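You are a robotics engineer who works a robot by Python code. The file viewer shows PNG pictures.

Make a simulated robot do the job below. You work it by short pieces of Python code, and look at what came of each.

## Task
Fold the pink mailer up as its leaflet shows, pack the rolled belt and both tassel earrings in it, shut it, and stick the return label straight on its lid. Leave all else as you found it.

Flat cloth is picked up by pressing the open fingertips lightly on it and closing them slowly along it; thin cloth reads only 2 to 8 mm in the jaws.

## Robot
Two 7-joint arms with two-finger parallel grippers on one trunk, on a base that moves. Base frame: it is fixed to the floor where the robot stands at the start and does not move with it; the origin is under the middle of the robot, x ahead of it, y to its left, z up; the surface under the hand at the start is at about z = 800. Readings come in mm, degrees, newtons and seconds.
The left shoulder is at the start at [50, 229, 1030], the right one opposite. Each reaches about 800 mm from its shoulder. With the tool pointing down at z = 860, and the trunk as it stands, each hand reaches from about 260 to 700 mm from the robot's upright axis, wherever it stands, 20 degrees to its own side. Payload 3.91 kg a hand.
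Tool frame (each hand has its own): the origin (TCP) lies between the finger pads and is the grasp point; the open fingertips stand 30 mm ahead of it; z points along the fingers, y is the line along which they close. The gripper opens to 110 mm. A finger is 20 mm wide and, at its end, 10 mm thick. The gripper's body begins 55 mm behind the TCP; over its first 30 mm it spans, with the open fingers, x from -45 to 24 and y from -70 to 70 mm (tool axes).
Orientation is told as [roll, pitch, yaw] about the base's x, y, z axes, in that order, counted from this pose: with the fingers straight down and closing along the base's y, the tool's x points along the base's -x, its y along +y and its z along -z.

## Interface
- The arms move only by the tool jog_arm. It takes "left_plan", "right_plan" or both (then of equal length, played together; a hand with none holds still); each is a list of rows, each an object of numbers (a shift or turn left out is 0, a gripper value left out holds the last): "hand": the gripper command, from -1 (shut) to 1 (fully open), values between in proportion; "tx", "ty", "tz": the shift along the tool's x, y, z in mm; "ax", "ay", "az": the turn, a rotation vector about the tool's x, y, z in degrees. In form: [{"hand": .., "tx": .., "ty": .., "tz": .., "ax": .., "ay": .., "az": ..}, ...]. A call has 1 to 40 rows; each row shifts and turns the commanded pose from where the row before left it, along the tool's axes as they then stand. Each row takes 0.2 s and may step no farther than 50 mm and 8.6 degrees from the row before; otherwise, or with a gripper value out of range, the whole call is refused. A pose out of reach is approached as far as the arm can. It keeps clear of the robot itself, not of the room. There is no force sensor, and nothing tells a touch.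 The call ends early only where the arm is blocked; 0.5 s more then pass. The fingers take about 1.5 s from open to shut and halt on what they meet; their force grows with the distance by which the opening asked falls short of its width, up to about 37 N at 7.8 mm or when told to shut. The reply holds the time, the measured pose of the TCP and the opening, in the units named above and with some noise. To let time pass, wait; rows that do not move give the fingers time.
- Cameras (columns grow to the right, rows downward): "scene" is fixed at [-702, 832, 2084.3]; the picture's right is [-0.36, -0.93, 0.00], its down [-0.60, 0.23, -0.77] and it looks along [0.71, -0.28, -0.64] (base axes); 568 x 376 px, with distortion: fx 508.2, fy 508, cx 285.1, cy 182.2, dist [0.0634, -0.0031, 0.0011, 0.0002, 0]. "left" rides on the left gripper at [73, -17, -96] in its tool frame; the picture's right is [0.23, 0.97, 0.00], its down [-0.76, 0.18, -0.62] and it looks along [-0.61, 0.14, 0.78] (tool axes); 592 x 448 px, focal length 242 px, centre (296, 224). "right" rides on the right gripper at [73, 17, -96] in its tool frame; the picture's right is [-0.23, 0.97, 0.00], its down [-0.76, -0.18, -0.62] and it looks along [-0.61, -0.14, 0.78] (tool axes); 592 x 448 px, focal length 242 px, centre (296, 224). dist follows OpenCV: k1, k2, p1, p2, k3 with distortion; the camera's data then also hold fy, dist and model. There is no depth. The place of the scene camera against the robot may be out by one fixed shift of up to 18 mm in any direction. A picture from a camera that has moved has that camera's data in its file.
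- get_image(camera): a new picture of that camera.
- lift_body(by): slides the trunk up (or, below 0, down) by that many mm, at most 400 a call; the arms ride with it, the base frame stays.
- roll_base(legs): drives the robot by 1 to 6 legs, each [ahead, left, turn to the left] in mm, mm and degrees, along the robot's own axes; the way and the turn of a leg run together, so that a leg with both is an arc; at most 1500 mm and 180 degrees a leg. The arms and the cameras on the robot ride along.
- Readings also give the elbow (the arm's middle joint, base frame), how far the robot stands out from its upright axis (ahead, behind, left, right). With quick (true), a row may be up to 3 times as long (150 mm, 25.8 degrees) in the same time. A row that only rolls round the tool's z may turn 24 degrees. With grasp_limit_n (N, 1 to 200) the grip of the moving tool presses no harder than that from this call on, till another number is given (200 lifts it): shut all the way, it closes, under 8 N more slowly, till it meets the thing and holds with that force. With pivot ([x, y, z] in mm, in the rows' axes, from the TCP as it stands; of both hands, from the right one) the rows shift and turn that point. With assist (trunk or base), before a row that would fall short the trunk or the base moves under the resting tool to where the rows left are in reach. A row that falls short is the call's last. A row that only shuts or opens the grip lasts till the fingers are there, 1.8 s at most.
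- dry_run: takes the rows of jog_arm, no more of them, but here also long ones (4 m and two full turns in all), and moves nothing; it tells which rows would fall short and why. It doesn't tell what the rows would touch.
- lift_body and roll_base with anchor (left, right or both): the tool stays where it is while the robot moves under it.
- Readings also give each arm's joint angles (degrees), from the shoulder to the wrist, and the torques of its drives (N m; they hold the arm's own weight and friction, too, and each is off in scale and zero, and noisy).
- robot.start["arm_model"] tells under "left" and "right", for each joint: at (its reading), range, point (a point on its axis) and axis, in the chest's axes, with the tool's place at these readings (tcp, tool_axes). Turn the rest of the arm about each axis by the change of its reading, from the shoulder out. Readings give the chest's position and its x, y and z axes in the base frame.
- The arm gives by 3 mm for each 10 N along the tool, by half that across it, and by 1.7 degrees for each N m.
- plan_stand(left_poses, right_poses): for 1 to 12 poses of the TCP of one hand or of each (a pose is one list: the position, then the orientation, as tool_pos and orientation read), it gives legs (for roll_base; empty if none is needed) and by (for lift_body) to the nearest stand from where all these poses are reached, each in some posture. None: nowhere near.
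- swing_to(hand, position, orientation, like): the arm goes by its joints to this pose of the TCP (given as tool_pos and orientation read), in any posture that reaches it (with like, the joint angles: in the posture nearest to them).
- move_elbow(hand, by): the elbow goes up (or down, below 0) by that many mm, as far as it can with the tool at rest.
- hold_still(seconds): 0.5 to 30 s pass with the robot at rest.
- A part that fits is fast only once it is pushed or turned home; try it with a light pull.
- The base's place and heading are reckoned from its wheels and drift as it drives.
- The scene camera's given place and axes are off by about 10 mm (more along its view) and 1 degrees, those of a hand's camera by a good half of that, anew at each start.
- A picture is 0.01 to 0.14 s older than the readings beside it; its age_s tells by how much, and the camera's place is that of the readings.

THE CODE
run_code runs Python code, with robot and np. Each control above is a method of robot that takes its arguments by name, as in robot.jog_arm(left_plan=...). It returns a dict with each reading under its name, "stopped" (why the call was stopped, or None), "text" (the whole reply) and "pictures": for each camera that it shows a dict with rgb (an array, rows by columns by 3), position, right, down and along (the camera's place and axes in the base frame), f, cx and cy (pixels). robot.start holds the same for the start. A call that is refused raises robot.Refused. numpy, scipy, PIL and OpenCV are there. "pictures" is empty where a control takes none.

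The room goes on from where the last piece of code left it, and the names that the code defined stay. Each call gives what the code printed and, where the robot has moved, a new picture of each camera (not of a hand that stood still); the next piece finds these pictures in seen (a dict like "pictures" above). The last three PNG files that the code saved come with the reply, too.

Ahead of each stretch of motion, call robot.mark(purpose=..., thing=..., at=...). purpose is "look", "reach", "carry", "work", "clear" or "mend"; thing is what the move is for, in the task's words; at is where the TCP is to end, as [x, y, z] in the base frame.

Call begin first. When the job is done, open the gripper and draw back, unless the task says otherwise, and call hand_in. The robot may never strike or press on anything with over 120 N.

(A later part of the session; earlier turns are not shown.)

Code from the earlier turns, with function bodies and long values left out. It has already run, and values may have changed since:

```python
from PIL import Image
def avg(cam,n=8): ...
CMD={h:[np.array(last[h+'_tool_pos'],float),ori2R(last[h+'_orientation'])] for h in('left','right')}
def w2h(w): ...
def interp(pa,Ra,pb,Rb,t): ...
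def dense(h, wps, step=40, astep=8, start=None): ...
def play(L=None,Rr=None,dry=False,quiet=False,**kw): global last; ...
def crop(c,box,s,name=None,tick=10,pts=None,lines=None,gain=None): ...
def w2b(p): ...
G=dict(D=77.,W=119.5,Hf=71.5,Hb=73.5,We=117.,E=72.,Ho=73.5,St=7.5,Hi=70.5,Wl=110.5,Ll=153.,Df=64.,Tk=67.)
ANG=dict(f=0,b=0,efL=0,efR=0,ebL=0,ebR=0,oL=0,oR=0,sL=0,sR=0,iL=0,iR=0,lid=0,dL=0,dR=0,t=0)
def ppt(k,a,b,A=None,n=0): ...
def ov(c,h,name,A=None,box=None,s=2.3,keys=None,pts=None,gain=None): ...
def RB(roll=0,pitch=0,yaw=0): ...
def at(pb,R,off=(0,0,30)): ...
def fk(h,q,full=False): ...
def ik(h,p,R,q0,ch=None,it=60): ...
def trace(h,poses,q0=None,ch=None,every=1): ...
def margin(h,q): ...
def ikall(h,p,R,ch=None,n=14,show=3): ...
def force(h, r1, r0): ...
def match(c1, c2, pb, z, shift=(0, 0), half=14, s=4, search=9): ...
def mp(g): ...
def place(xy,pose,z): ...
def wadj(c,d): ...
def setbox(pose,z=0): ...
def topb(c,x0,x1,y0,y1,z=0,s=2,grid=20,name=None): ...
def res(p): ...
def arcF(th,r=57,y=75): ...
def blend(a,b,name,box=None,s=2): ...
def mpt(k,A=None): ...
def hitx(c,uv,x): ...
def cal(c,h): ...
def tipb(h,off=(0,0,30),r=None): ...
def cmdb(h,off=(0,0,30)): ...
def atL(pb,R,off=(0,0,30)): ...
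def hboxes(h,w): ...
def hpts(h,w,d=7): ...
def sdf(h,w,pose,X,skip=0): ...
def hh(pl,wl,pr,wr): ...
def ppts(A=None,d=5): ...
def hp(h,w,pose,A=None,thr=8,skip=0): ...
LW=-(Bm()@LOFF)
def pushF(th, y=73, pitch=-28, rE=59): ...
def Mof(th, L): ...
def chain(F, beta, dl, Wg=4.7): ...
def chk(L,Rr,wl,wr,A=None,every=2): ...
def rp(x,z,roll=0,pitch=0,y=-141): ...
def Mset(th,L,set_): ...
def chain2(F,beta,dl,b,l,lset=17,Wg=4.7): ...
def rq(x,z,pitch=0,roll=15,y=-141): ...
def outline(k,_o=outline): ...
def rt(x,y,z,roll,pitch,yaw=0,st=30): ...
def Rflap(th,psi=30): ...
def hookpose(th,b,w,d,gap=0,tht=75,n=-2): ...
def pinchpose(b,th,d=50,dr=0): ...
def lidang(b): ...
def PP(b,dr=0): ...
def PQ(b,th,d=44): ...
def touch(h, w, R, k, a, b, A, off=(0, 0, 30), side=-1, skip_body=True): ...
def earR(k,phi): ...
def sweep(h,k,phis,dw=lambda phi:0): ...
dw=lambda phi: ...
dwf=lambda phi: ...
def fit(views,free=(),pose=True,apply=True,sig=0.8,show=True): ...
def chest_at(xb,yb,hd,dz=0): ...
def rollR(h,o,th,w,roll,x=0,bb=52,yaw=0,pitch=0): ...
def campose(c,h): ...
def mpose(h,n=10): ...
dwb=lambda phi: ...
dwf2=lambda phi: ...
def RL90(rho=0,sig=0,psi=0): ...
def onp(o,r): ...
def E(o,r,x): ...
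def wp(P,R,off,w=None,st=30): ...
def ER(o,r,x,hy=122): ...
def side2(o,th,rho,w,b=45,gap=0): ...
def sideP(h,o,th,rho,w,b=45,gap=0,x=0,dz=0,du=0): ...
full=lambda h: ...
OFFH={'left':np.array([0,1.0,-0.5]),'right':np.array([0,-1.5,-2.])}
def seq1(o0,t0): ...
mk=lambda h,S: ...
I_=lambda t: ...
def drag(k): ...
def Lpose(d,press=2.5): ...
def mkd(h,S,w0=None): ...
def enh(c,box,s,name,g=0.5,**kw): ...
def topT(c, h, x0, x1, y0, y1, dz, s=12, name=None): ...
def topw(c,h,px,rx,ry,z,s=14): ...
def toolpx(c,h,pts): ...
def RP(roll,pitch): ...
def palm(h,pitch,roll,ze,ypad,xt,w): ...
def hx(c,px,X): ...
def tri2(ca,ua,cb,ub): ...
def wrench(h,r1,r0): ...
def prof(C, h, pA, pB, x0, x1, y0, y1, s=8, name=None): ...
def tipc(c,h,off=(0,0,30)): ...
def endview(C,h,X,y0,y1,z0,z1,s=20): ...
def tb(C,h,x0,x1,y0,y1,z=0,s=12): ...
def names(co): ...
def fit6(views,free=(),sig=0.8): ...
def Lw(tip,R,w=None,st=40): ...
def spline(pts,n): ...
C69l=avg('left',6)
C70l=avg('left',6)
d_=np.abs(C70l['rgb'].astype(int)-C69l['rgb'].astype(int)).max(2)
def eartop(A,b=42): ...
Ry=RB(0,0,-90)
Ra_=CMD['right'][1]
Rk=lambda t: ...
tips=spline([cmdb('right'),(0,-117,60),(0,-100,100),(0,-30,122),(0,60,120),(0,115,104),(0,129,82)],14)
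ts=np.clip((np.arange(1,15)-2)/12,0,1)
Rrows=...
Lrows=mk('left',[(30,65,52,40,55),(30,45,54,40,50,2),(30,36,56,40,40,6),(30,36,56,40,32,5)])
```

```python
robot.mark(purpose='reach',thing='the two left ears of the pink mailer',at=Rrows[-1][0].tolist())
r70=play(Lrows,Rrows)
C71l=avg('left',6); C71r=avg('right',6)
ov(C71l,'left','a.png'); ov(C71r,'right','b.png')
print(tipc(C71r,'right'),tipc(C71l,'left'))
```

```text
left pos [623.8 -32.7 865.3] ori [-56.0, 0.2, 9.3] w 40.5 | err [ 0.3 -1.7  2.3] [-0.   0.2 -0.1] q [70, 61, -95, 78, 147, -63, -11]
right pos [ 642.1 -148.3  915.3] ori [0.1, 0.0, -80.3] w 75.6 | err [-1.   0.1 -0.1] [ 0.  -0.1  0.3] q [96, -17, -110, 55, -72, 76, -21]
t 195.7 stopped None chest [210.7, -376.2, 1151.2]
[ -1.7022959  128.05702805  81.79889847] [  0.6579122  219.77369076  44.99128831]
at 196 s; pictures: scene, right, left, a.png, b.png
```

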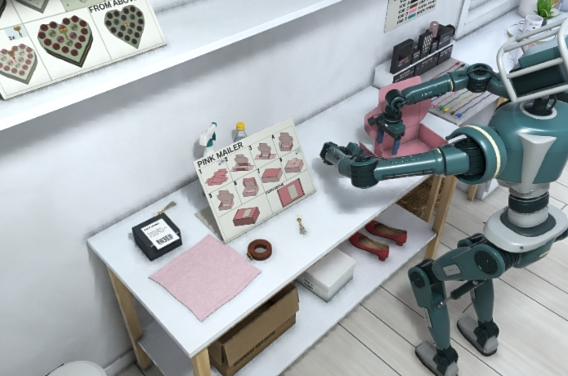

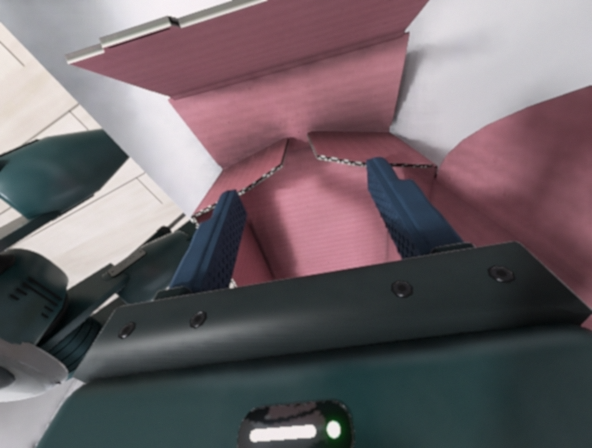

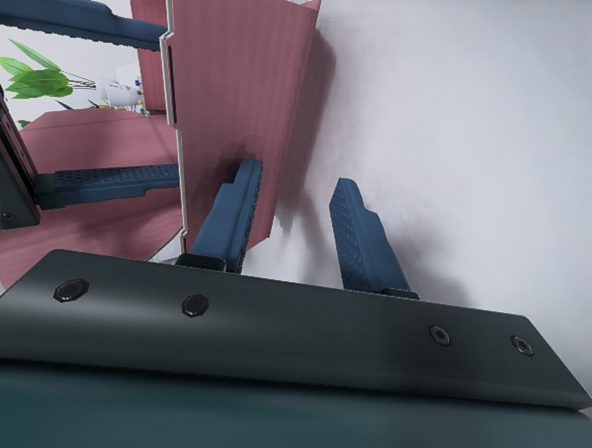

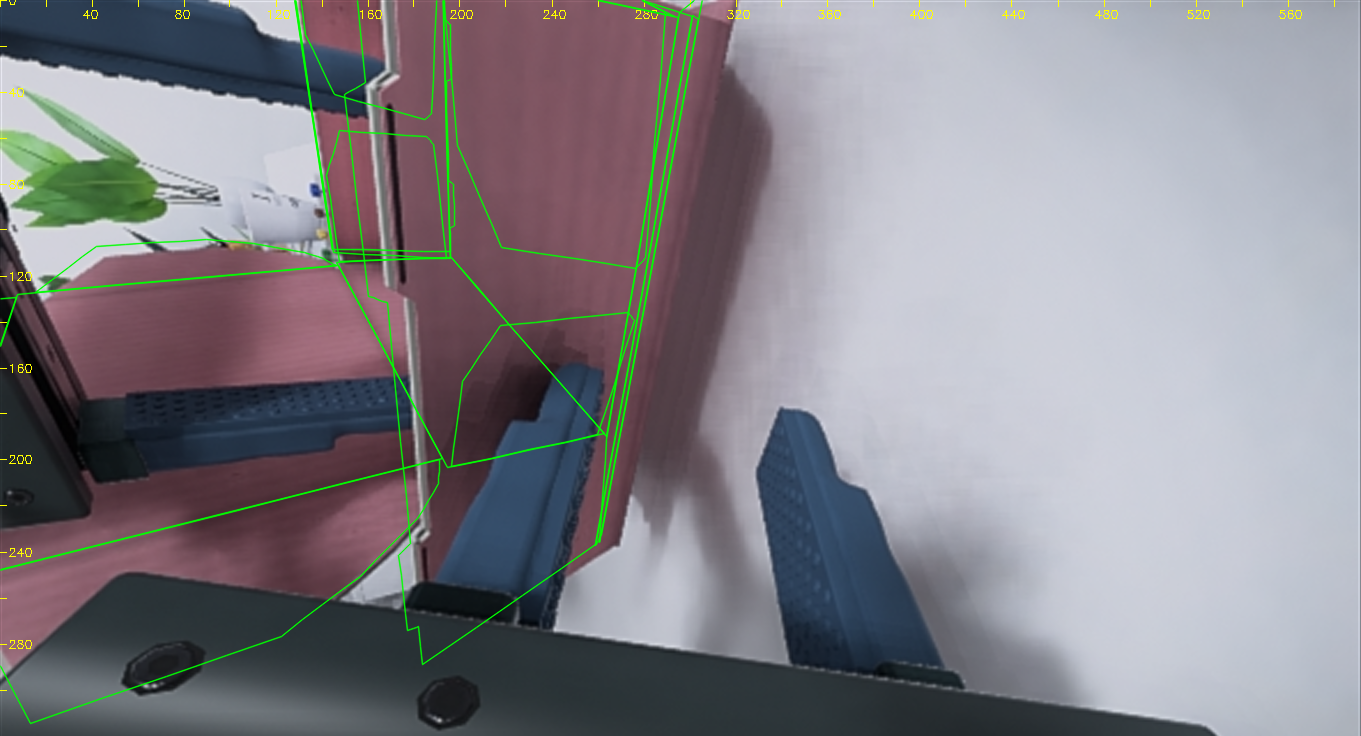

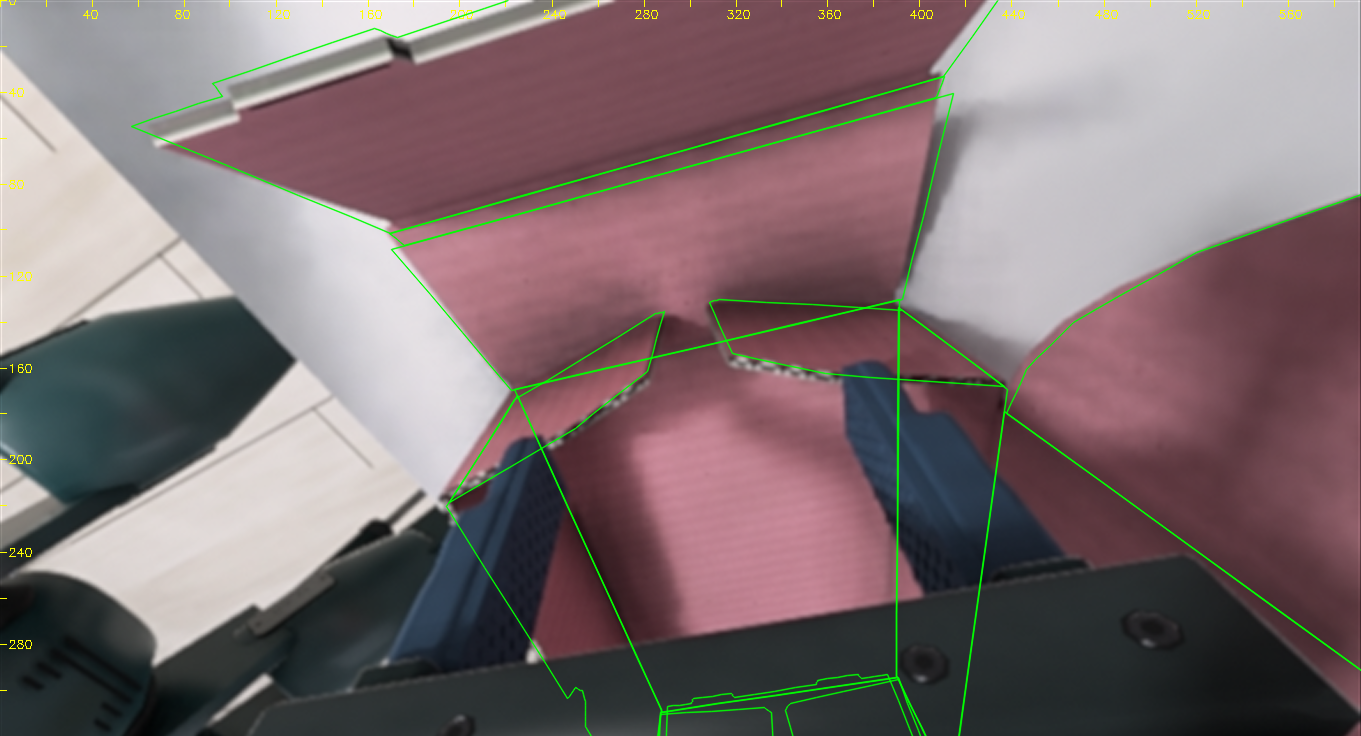

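```python
Rseq=[((1,129.5,73),None),((1,129,67.5),None),((1,124,66),70),((1,117,65.5),65),((1,111,65.5),61),((1,108,65.5),None),((1,108,65.5),None),((1,108,65.5),None)]
Rrows=[(at(t_,Ry),Ry,w2h(w_)) for t_,w_ in Rseq]
Lrows=[(CMD['left'][0],CMD['left'][1],None)]*3+mk('left',[(29,42,56,40,31),(34,45,57,40,31),(41,48,58,40,31),(48,50,59,40,31),(54,51,60,40,31)])
chk(Lrows,Rrows,40,65,every=1)
robot.mark(purpose='work',thing='left ears and left side wall of the pink mailer: ears in, wall up',at=Lrows[-1][0].tolist())
r71=play(Lrows,Rrows)
C72l=avg('left',6); C72r=avg('right',6)
A_={'oL':54,'sL':23,'iL':28,'f':90,'b':90,'efL':100,'ebL':100}
ov(C72l,'left','a.png',A=A_); ov(C72r,'right','b.png',A=A_)
print(tipc(C72r,'right'),tipc(C72l,'left'),wrench('right',r71,r70))
```

```text
hh [60.6, 56.4, 58.5, 56.9, 51.5, 40.5, 28.3, 19.6]
left pos [631.9 -82.4 893.3] ori [-60.0, 0.2, 9.4] w 40.5 | err [ 0.1 -1.4  3.2] [-0.   0.2  0. ] q [70, 60, -92, 86, 148, -58, -6]
right pos [ 645.8 -166.7  902.4] ori [0.0, 0.4, -80.6] w 61.4 | err [-1.7  2.3  3.5] [0.4 0.1 0. ] q [96, -13, -112, 60, -73, 73, -19]
t 197.8 stopped None chest [210.2, -376.2, 1151.2]
[ -2.30481179 108.71569775  68.79477401] [  1.49193087 166.67696589  76.64778178] (array([ 3.9,  3.9, -3.6]), array([-0.94,  0.42, -0.07]))
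at 198 s; pictures: scene, right, left, a.png, b.png
```

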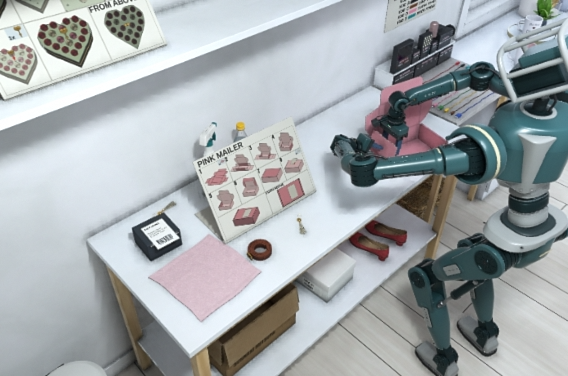

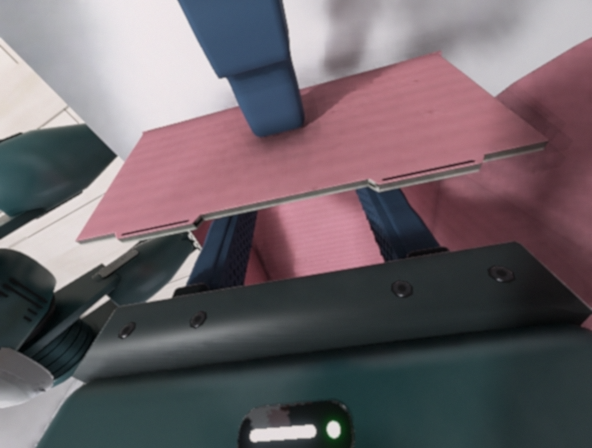

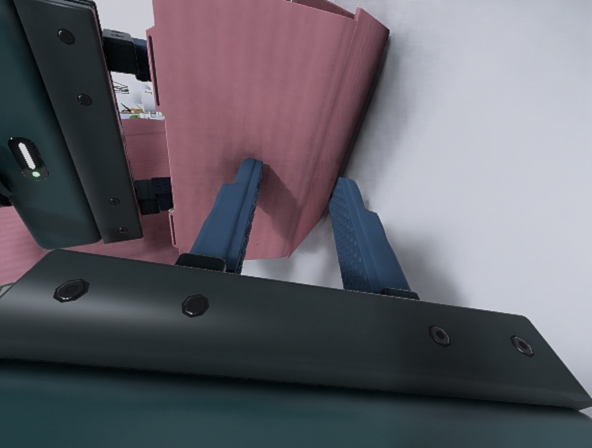

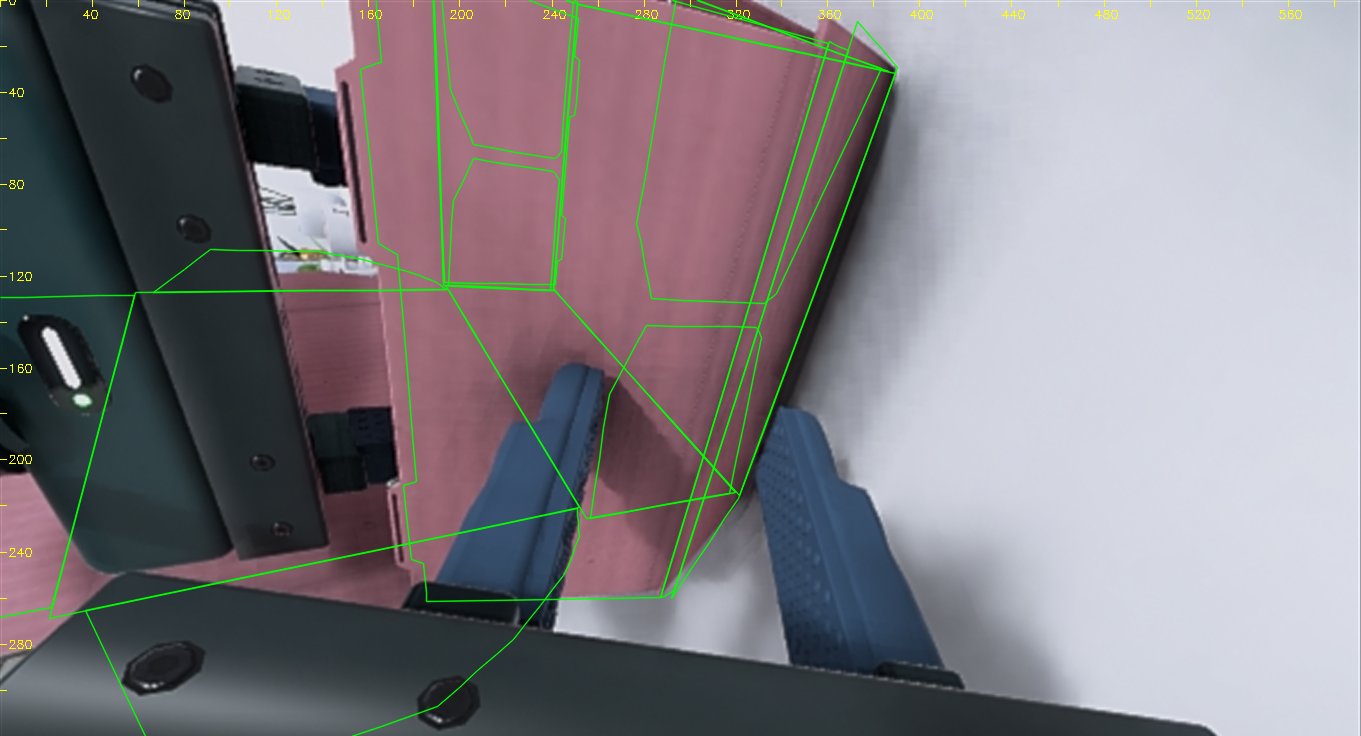

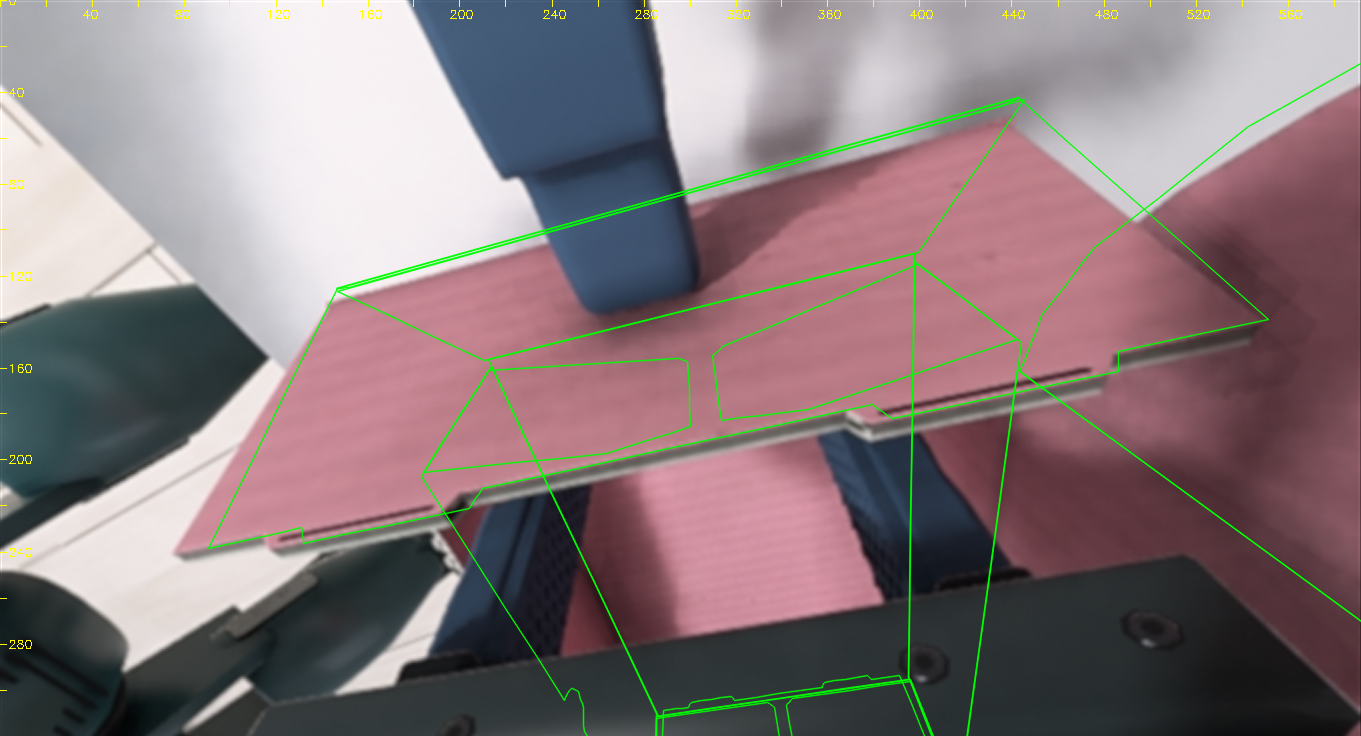

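```python
Rseq=[(1,104,74),(0,72,75),(0,30,62),(0,-12,42),(0,-48,22),(0,-68,6),(0,-70,-5)]
Rrows=[(at(t_,Ry),Ry,None) for t_ in Rseq]
Sq=[(60,50,56,40,34),(68,51,51,46,38),(75,53,46,52,41),(82,55,41,56,43),(88,57,36,59,45),(90,67,31,59),(90,79,26,55)]
Lr,wl=mkd('left',Sq,40)
Lrows=[(CMD['left'][0],CMD['left'][1],None)]*7+Lr
chk(Lrows,Rrows,50,61,every=1)
for q in Rrows: print(hp('right',61,q[:2],{'oL':57,'sL':22,'iL':26,'efL':85,'ebL':85},thr=10))
robot.mark(purpose='work',thing='left side wall of the pink mailer: raise it and roll it over (right hand holds the floor)',at=Lrows[-1][0].tolist())
r72=play(Lrows,Rrows)
C73l=avg('left',6); C73r=avg('right',6)
A_={'oL':90,'sL':36,'iL':43,'f':85,'b':85,'efL':90,'ebL':90}
ov(C73l,'left','a.png',A=A_); ov(C73r,'right','b.png',A=A_)
print(tipc(C73r,'right'),tipc(C73l,'left'),wrench('left',r72,r71))
```

```text
hh [29.0, 53.1, 72.5, 85.1, 107.7, 123.6, 124.6, 113.1, 97.0, 82.1, 67.2, 54.5, 47.8, 45.5]
{'efL': (7.6, 2), 'ebL': (7.5, 0)}
{}
{}
{}
{}
{'base': (7.0, 0), 'table': np.float64(8.0)}
{'base': (-4.0, 0), 'oR': (8.4, 4), 'sR': (5.7, 4), 'iR': (6.8, 4), 'table': np.float64(-3.0)}
left pos [ 644.5 -164.6  904.1] ori [-26.1, -0.2, 9.5] w 58.8 | err [-0.8 -1.9  1.7] [-0.1 -0.2  0.1] q [93, 45, -108, 100, 109, -54, 44]
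right pos [ 674.4 -340.5  832. ] ori [0.1, 0.2, -80.6] w 61.4 | err [-1.2  4.3  3.6] [ 0.2 -0.1  0. ] q [96, 14, -122, 88, -82, 60, -19]
t 201.4 stopped None chest [210.5, -374.6, 1149.1]
[ -1.44309022 -67.09870483  -0.41503505] [ 0.16879762 99.0453243  74.34501179] (array([ 7.2, -7.7, -3. ]), array([ 1.28,  0.5 , -0.27]))
at 201 s; pictures: scene, right, left, a.png, b.png
```

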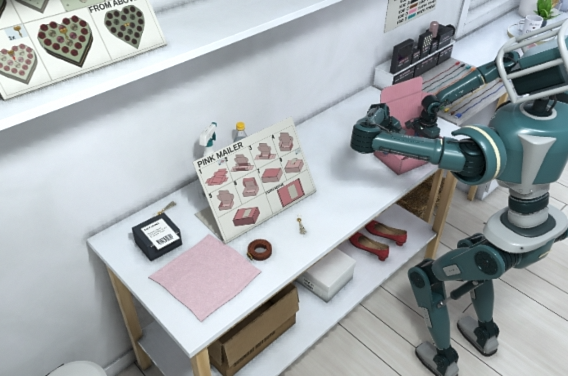

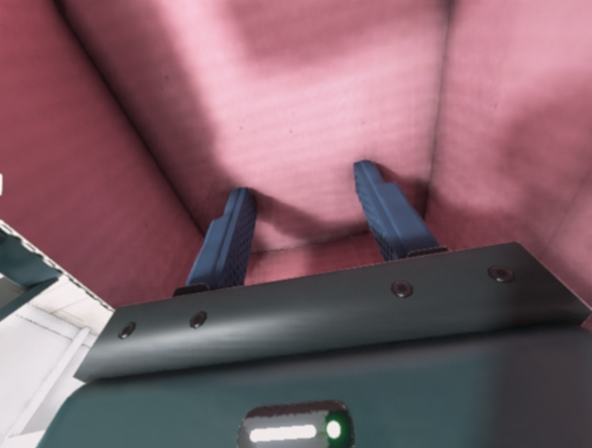

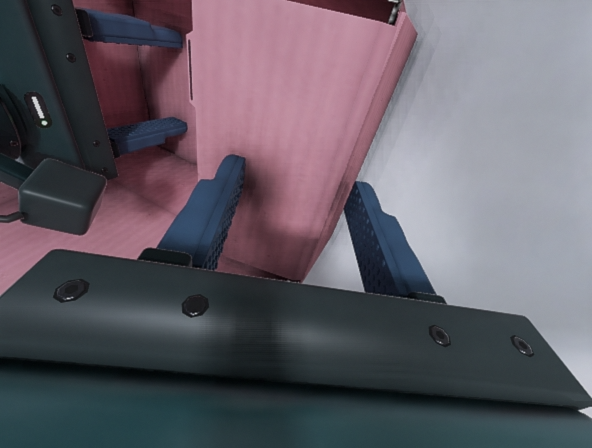

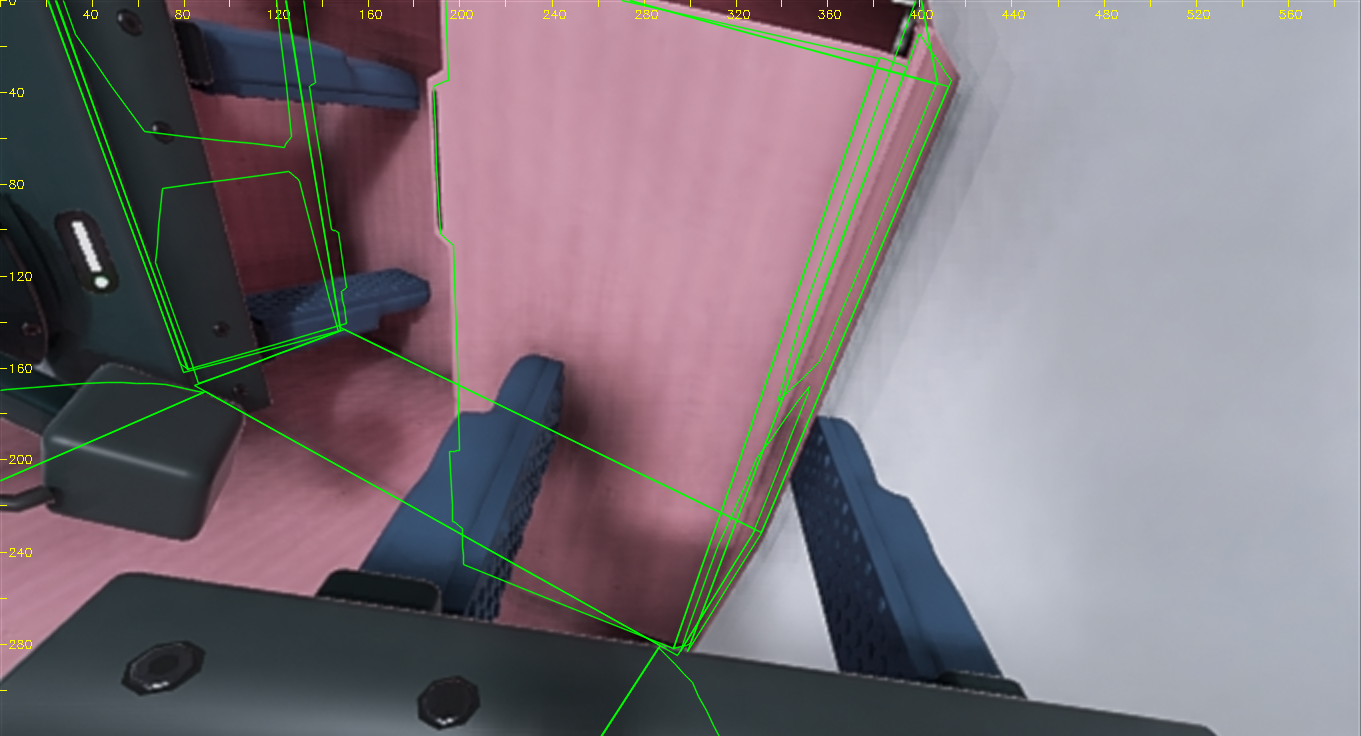

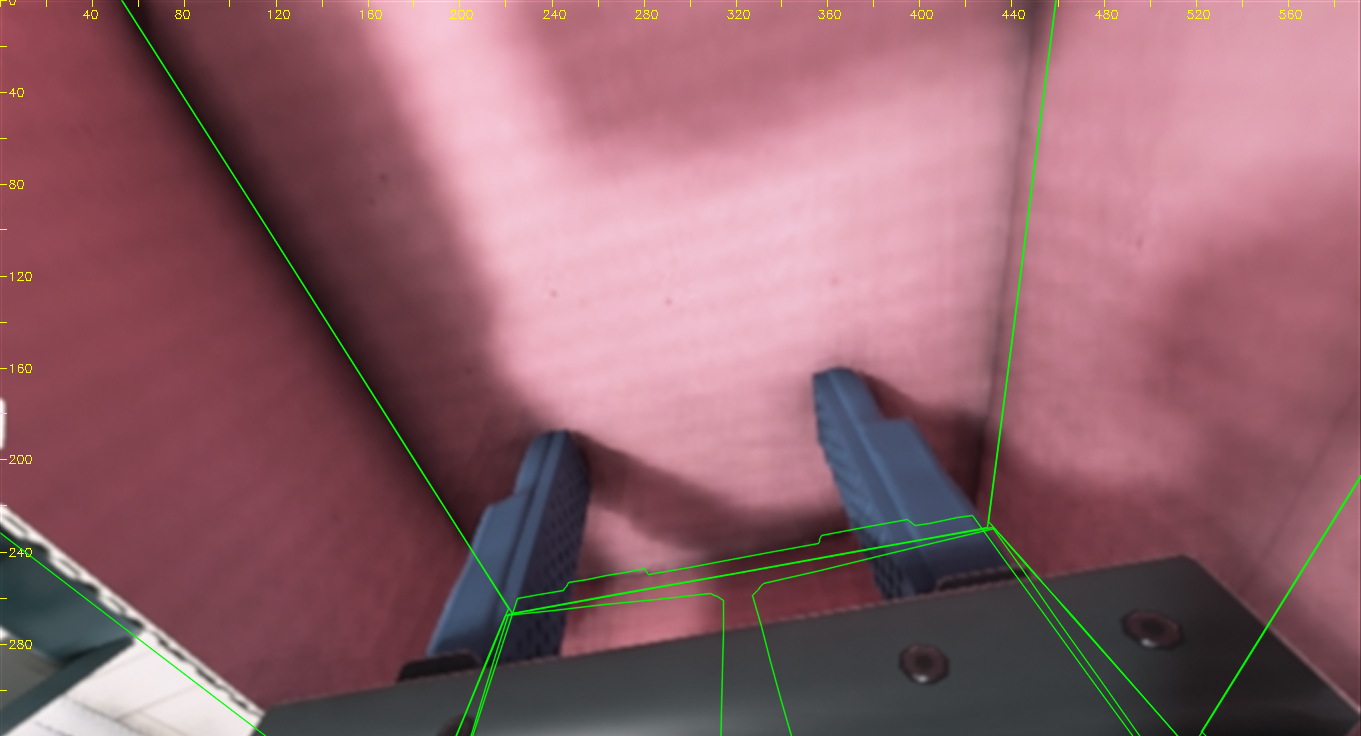

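```python
def sidePP(th,rho,pitch,xt,b=45):
    c,w,pad,po=side2(90,th,rho,None,b,0); R=RP(-rho,pitch)
    Pp=np.array([xt,G['W']-pad[0],pad[1]])+OFFH['left']
    return atL(Pp,R,(10,-w/2,30)),R,w
Sq=[(91,20,0,-10,45),(102,15,0,-10,45),(112,11,0,-10,45),(121,9,0,-10,45),(130,6,-4,-8,45),(139,4,-10,-4,46),(150,2,-17,0,47),(161,0,-23,5,48),(171,0,-29,9,48)]
Pq=[sidePP(*q) for q in Sq]
wprev=58.8; Lrows=[]
for p_ in Pq:
    Lrows.append((p_[0],p_[1],w2h(max(wprev,p_[2]) if len(Lrows) else 53))); wprev=p_[2]
Pb=palm('left',-35,1.5,80,112.3,13,10.5)
Lrows+=[(Pb[0],Pb[1],w2h(wprev)),(Pb[0],Pb[1],-1)]
for q,s_,p_ in zip(Lrows,Sq+[(180,)]*2,Pq+[(0,0,10.5)]*2):
    A_={'oL':90,'sL':min(s_[0]*.45,62),'iL':s_[0]-min(s_[0]*.45,62),'f':85,'b':85,'efL':90,'ebL':90}
    print(s_[0],round(p_[2],1),round((q[2]+1)*55,1),w2b(q[0]+q[1]@[0,0,30]+LW).round(0),w2b(q[0]+q[1]@[24,0,-55.5]+LW).round(0),hp('left',p_[2],q[:2],A_,thr=3))
chk(Lrows,None,40,61,every=1)
play(Lrows,None,dry=True)
```

```text
91 51.1 53.0 [-0. 96. 68.] [-24. 126. 148.] {'oL': (1.2, 0), 'iL': (0.7, 2)}
102 49.8 51.1 [-0. 96. 62.] [-24. 118. 144.] {'oL': (1.0, 0), 'iL': (0.7, 2)}
112 47.8 49.8 [ 0. 97. 56.] [-24. 113. 140.] {'oL': (1.6, 0), 'iL': (0.5, 2)}
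121 45.3 47.8 [-0. 98. 50.] [-24. 111. 134.] {'oL': (1.5, 0), 'iL': (0.3, 2)}
130 41.8 45.3 [  2. 100.  46.] [-28. 108. 129.] {'oL': (1.2, 0), 'iL': (0.0, 2)}
139 38.1 41.8 [  6. 101.  41.] [-33. 107. 121.] {'oL': (1.1, 0), 'iL': (0.2, 2)}
150 32.2 38.1 [ 10. 104.  36.] [-38. 107. 110.] {'oL': (1.1, 0), 'iL': (1.2, 2)}
161 24.8 32.2 [ 14. 108.  31.] [-41. 108. 100.] {'oL': (1.0, 0), 'sL': (1.5, 1), 'iL': (0.1, 2)}
171 16.8 24.8 [ 18. 112.  28.] [-45. 112.  91.] {'oL': (1.0, 1), 'sL': (1.5, 1), 'iL': (0.5, 2)}
180 10.5 16.8 [ 21. 117.  24.] [-48. 116.  80.] {'oL': (2.0, 1), 'sL': (1.8, 3), 'iL': (-0.3, 2)}
180 10.5 0 [ 21. 117.  24.] [-48. 116.  80.] {'oL': (2.0, 1), 'sL': (1.8, 3), 'iL': (-0.3, 2)}
hh [46.9, 39.5, 32.2, 30.0, 26.9, 25.6, 25.4, 26.0, 30.0, 32.5, 32.5]
left every row is in reach
at 201 s; pictures: scene
```

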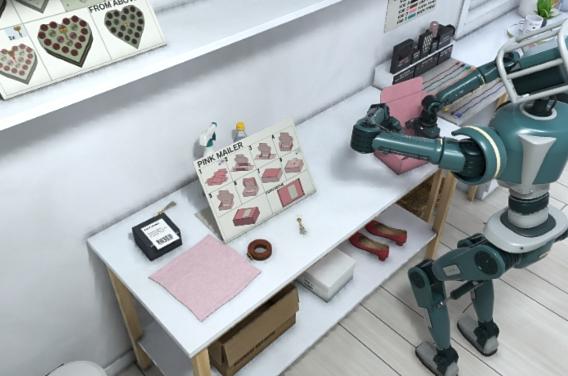

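```python
Lrows[1]=(Lrows[1][0],Lrows[1][1],None); Lrows[3]=(Lrows[3][0],Lrows[3][1],None)
robot.mark(purpose='work',thing='left inner wall of the pink mailer: roll it over and down',at=Lrows[-1][0].tolist())
r73=play(Lrows[:7],None)
C74l=avg('left',6)
A_={'oL':90,'sL':60,'iL':86,'f':85,'b':85,'efL':90,'ebL':90}
ov(C74l,'left','a.png',A=A_)
print(tipc(C74l,'left'),cmdb('left'))
```

```text
left pos [ 646.6 -170.2  867.6] ori [-2.4, -17.0, 10.0] w 38.6 | err [-0.6 -1.1  1.8] [-0.3 -0.1 -0.1] q [101, 32, -123, 109, 72, -56, 83]
right pos [ 674.5 -340.5  832. ] ori [0.1, 0.2, -80.6] w 61.4 | err [-1.1  4.3  3.6] [ 0.2 -0.1  0. ] q [96, 14, -122, 88, -82, 60, -19]
t 203.2 stopped None chest [210.4, -374.9, 1149.0]
[ 10.75657805 104.16062442  36.6957684 ] [  9.56304756 104.41798463  35.59167689]
at 203 s; pictures: scene, left, a.png
```

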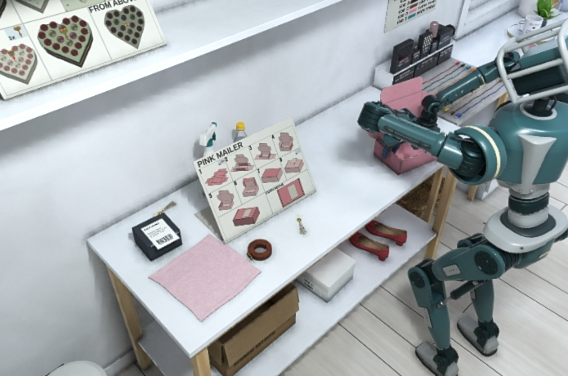

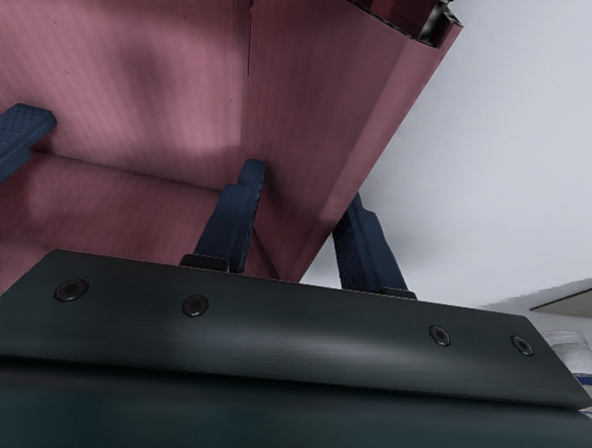

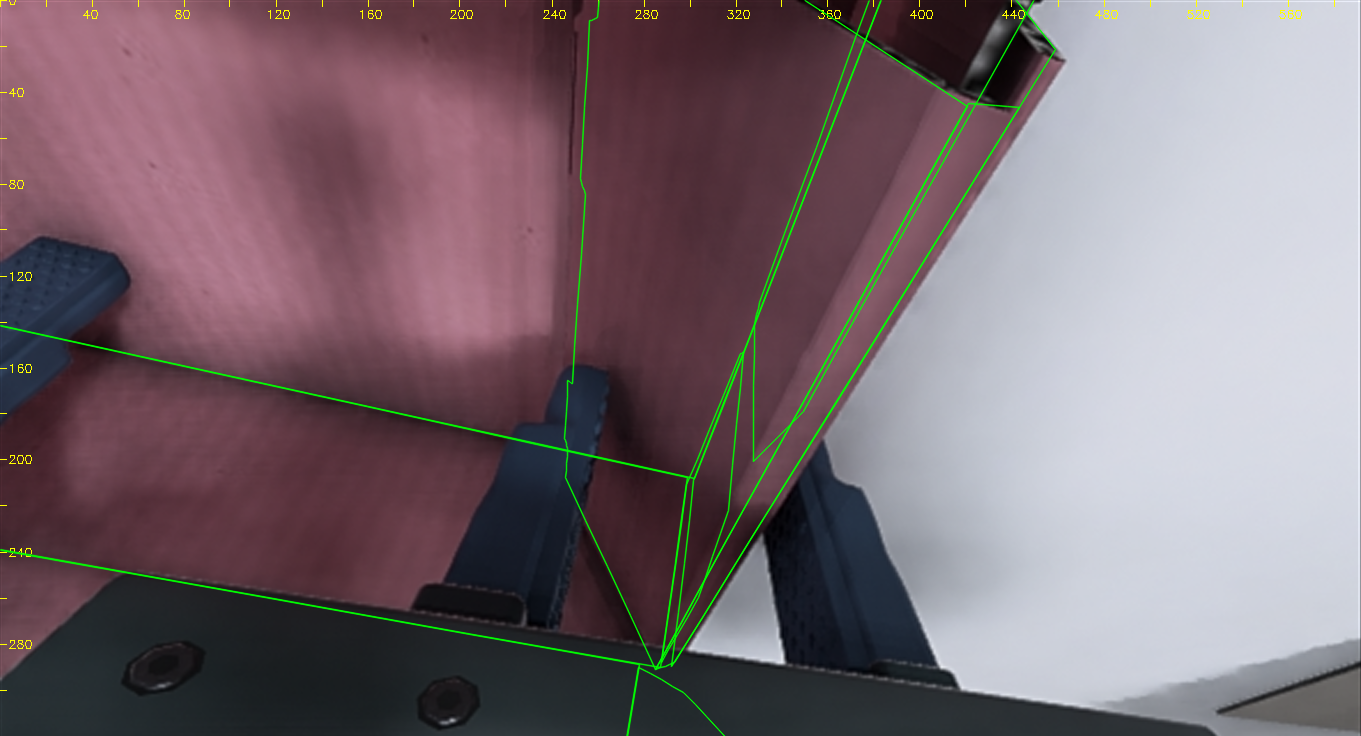

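```python
Pb=palm('left',-35,1.5,80,111.8,13,10.5); Pc=palm('left',-35,1.5,53,111.8,13,10.5)
rows=Lrows[7:9]+[(Pb[0],Pb[1],w2h(16.8)),(Pb[0],Pb[1],-1)]
robot.mark(purpose='work',thing='left inner wall of the pink mailer: press it out against the ears and its top down',at=Pc[0].tolist())
r74=play(rows,None,grasp_limit_n=20)
C75l=avg('left',3)
rows2=dense('left',[(Pc[0],Pc[1],None,7)])
r75=play(rows2,None)
C76l=avg('left',4)
print(wrench('left',r75,r74),tipc(C75l,'left',(24,0,-55.5)),tipc(C76l,'left',(24,0,-55.5)),tipc(C76l,'left'))
C77l=avg('left',4)
Image.fromarray(np.vstack([enh(C,(240,215,380,295),5,None,g=0.6) for C in(C75l,C76l,C77l)])).save('a.png')
```

```text
left pos [ 647.9 -161.5  856.3] ori [-0.3, -35.2, 9.0] w 21.5 | err [-0.6 -3.6  6. ] [-1.7 -0.5 -0.6] q [97, 34, -126, 117, 39, -61, 104]
right pos [ 675.  -340.3  832.1] ori [0.1, 0.4, -80.6] w 61.4 | err [-0.6  4.5  3.7] [ 0.4 -0.   0. ] q [96, 14, -122, 88, -82, 59, -19]
t 205.0 stopped None chest [210.1, -375.0, 1149.1]
left pos [ 649.2 -161.6  844.3] ori [0.4, -36.0, 8.8] w 21.1 | err [ 0.7 -3.7 21. ] [-1.  -1.2 -0.4] q [94, 33, -126, 116, 36, -61, 105]
right pos [ 674.5 -340.5  834.2] ori [0.2, 0.3, -80.6] w 61.1 | err [-1.1  4.3  5.8] [ 0.3 -0.1  0. ] q [96, 14, -122, 88, -82, 59, -19]
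t 206.2 stopped None chest [207.6, -376.5, 1147.8]
(array([  5.4,  -8.3, -32.2]), array([-0.07,  0.63,  0.14])) [-48.55355827 113.90091949  86.08870785] [-46.96591462 112.54857585  73.26670291] [ 22.9042256  112.43788486  18.45428412]
at 206 s; pictures: scene, left, a.png
```

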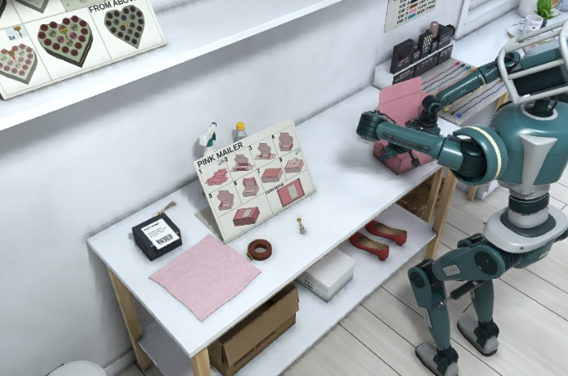

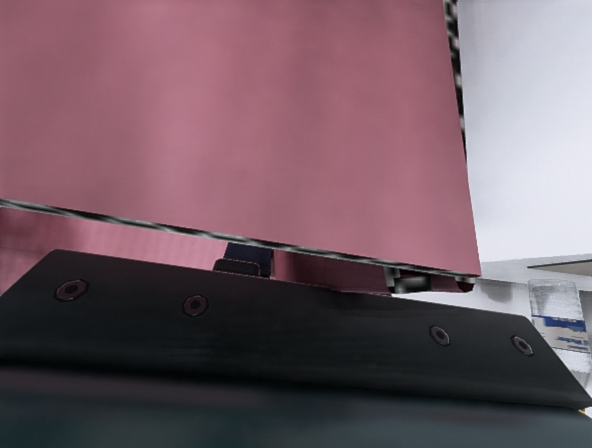

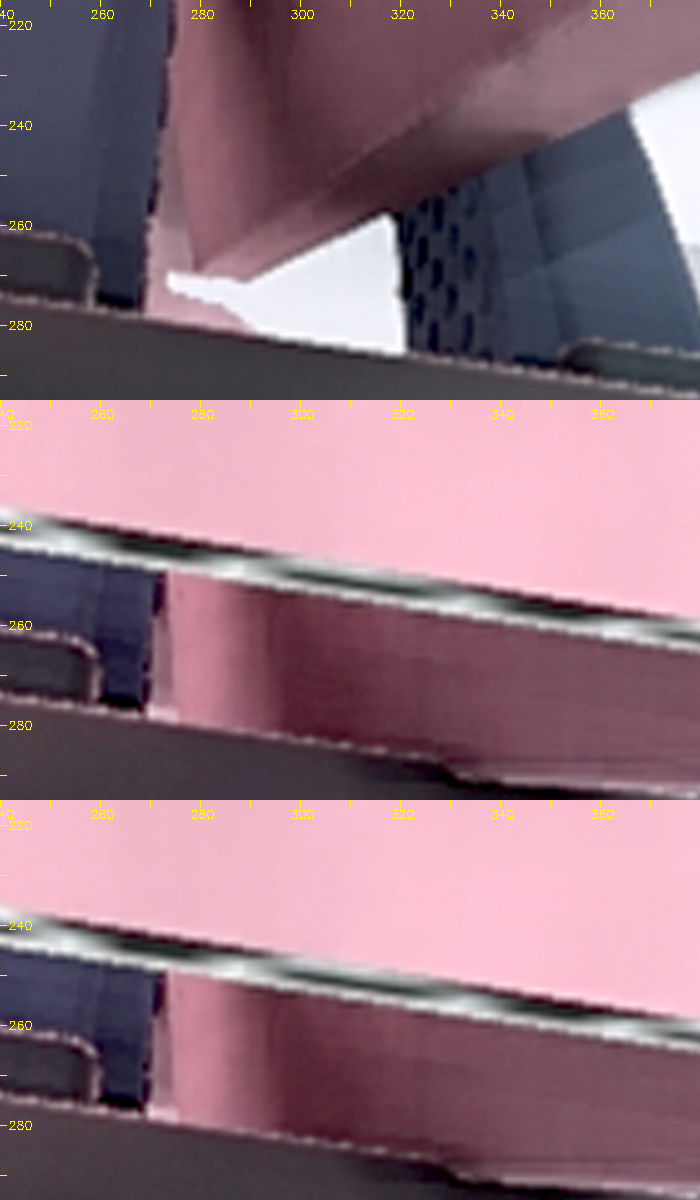

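```python
A_={'oL':90,'sL':85,'iL':86,'f':85,'b':85,'efL':90,'ebL':90}
ov(C75l,'left','a.png',A=A_)
crop(C75l,(200,0,592,320),3,'b.png',tick=20)
Image.fromarray(np.hstack([endview(C75l,'left',-72.7,100,130,58,86),endview(C77l,'left',-72.7,100,130,58,86)])).save('c.png')
```

```text
at 206 s; pictures: a.png, b.png, c.png
```

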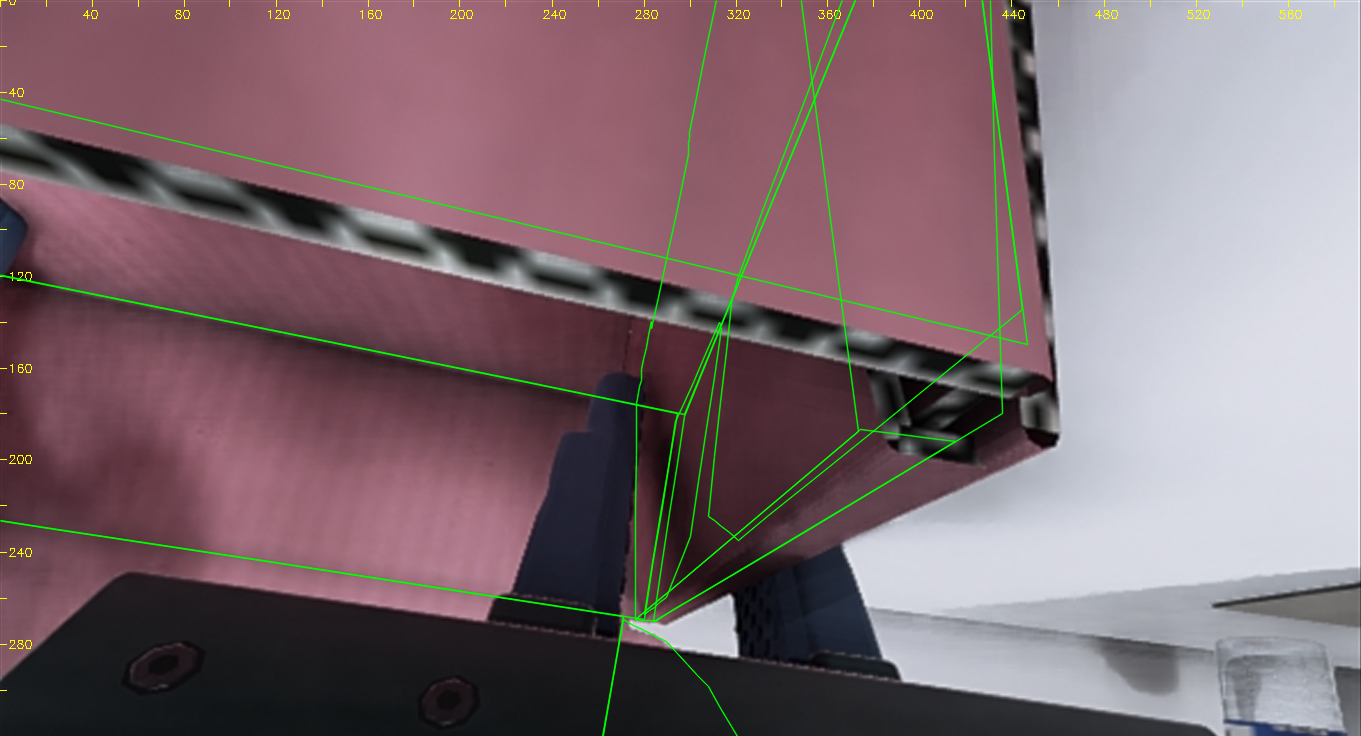

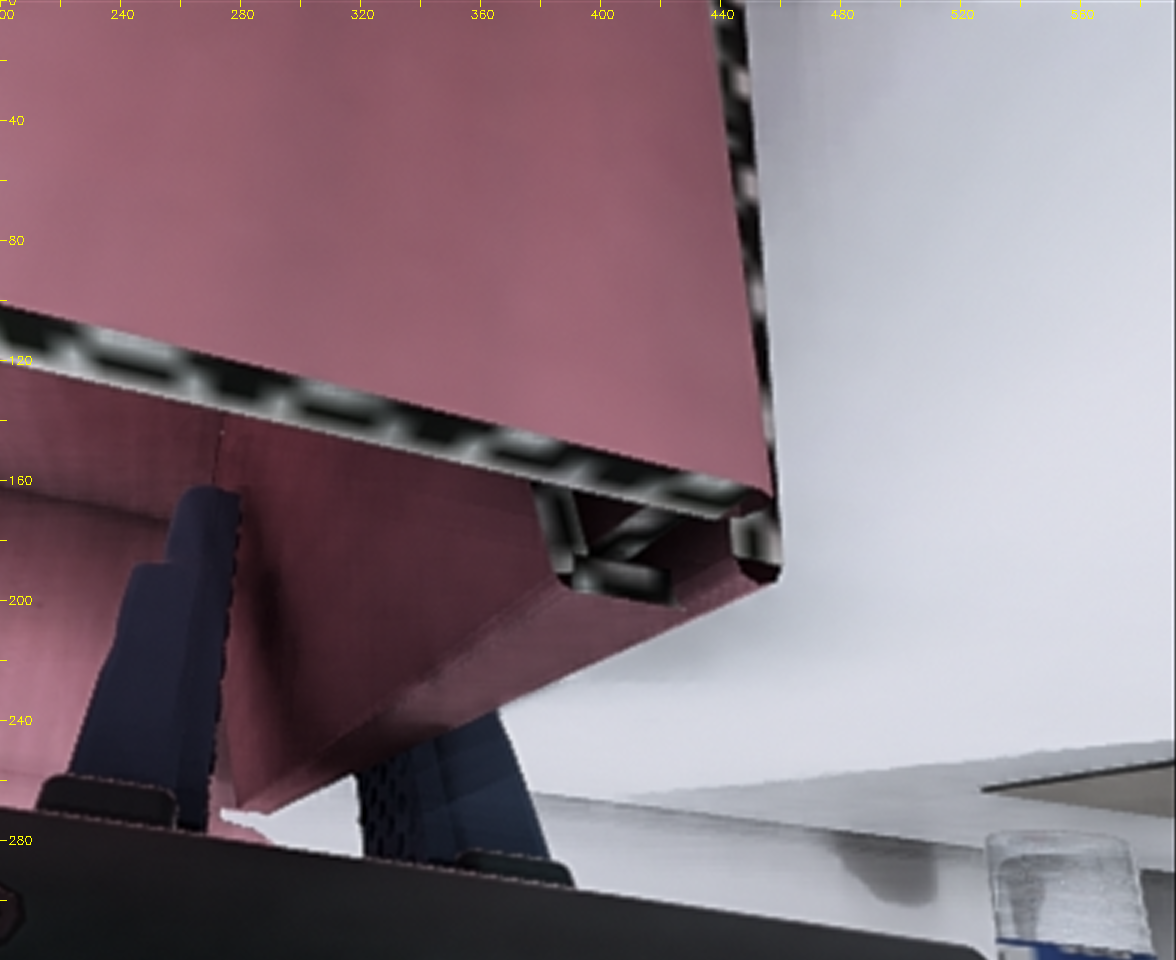

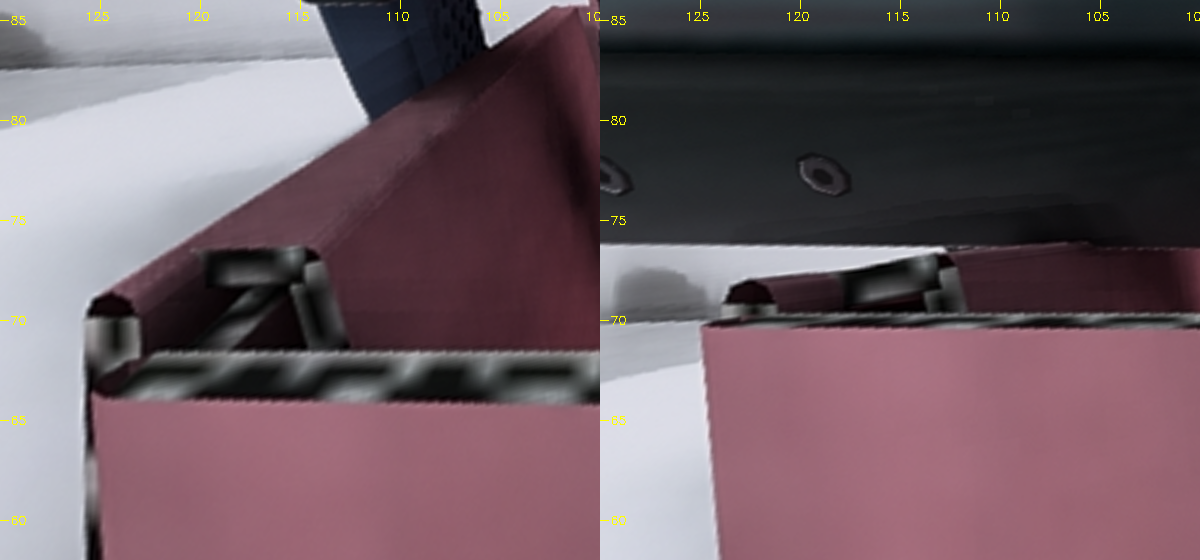

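```python
seqP=[(2,66,97.5),(4,80,97),(6,82,103),(6,83.5,109),(6,85,114),(6,86,119)]
Pq=[palm('left',-35,ro,ze,yp,13,36) for ro,ze,yp in seqP]
Lrows=[(p_[0],p_[1],w2h(36)) for p_ in Pq]
Rrows=[(at([0,-70,z_],Ry),Ry,None) for z_ in(-9,-13)]
chk(Lrows,Rrows,36,61,every=1)
robot.mark(purpose='work',thing='left inner wall of the pink mailer: push its foot out against the ears',at=Lrows[-1][0].tolist())
r76=play(Lrows,Rrows)
C78l=avg('left',5)
print(wrench('left',r76,r73),tipc(C78l,'left',(10,-18,30)),tipc(C78l,'left',(24,0,-55.5)))
A_={'oL':90,'sL':85,'iL':95,'f':85,'b':85,'efL':90,'ebL':90}
ov(C78l,'left','a.png',A=A_)
Image.fromarray(np.hstack([endview(C75l,'left',-72.7,100,130,58,86),endview(C78l,'left',-72.7,100,130,58,86)])).save('b.png')
```

```text
hh [29.5, 24.9, 26.8, 32.8, 37.8, 42.8]
left pos [ 645.4 -148.1  859.4] ori [6.1, -34.8, 5.0] w 37.8 | err [-0.3 -7.4  2.1] [-1.  -0.1 -0.9] q [96, 35, -124, 117, 40, -66, 98]
right pos [ 674. -340.  833.] ori [0.2, 0.4, -80.4] w 61.5 | err [-1.6  4.8 12.6] [ 0.4 -0.1  0.2] q [96, 14, -122, 88, -82, 60, -19]
t 207.8 stopped None chest [209.1, -376.2, 1147.8]
(array([-5.1, 10.7,  5. ]), array([ 0.11, -0.43, -0.2 ])) [ 11.79389233 111.67208711  25.06341327] [-48.57890118 125.16454593  88.33528188]
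at 208 s; pictures: scene, left, a.png, b.png
```

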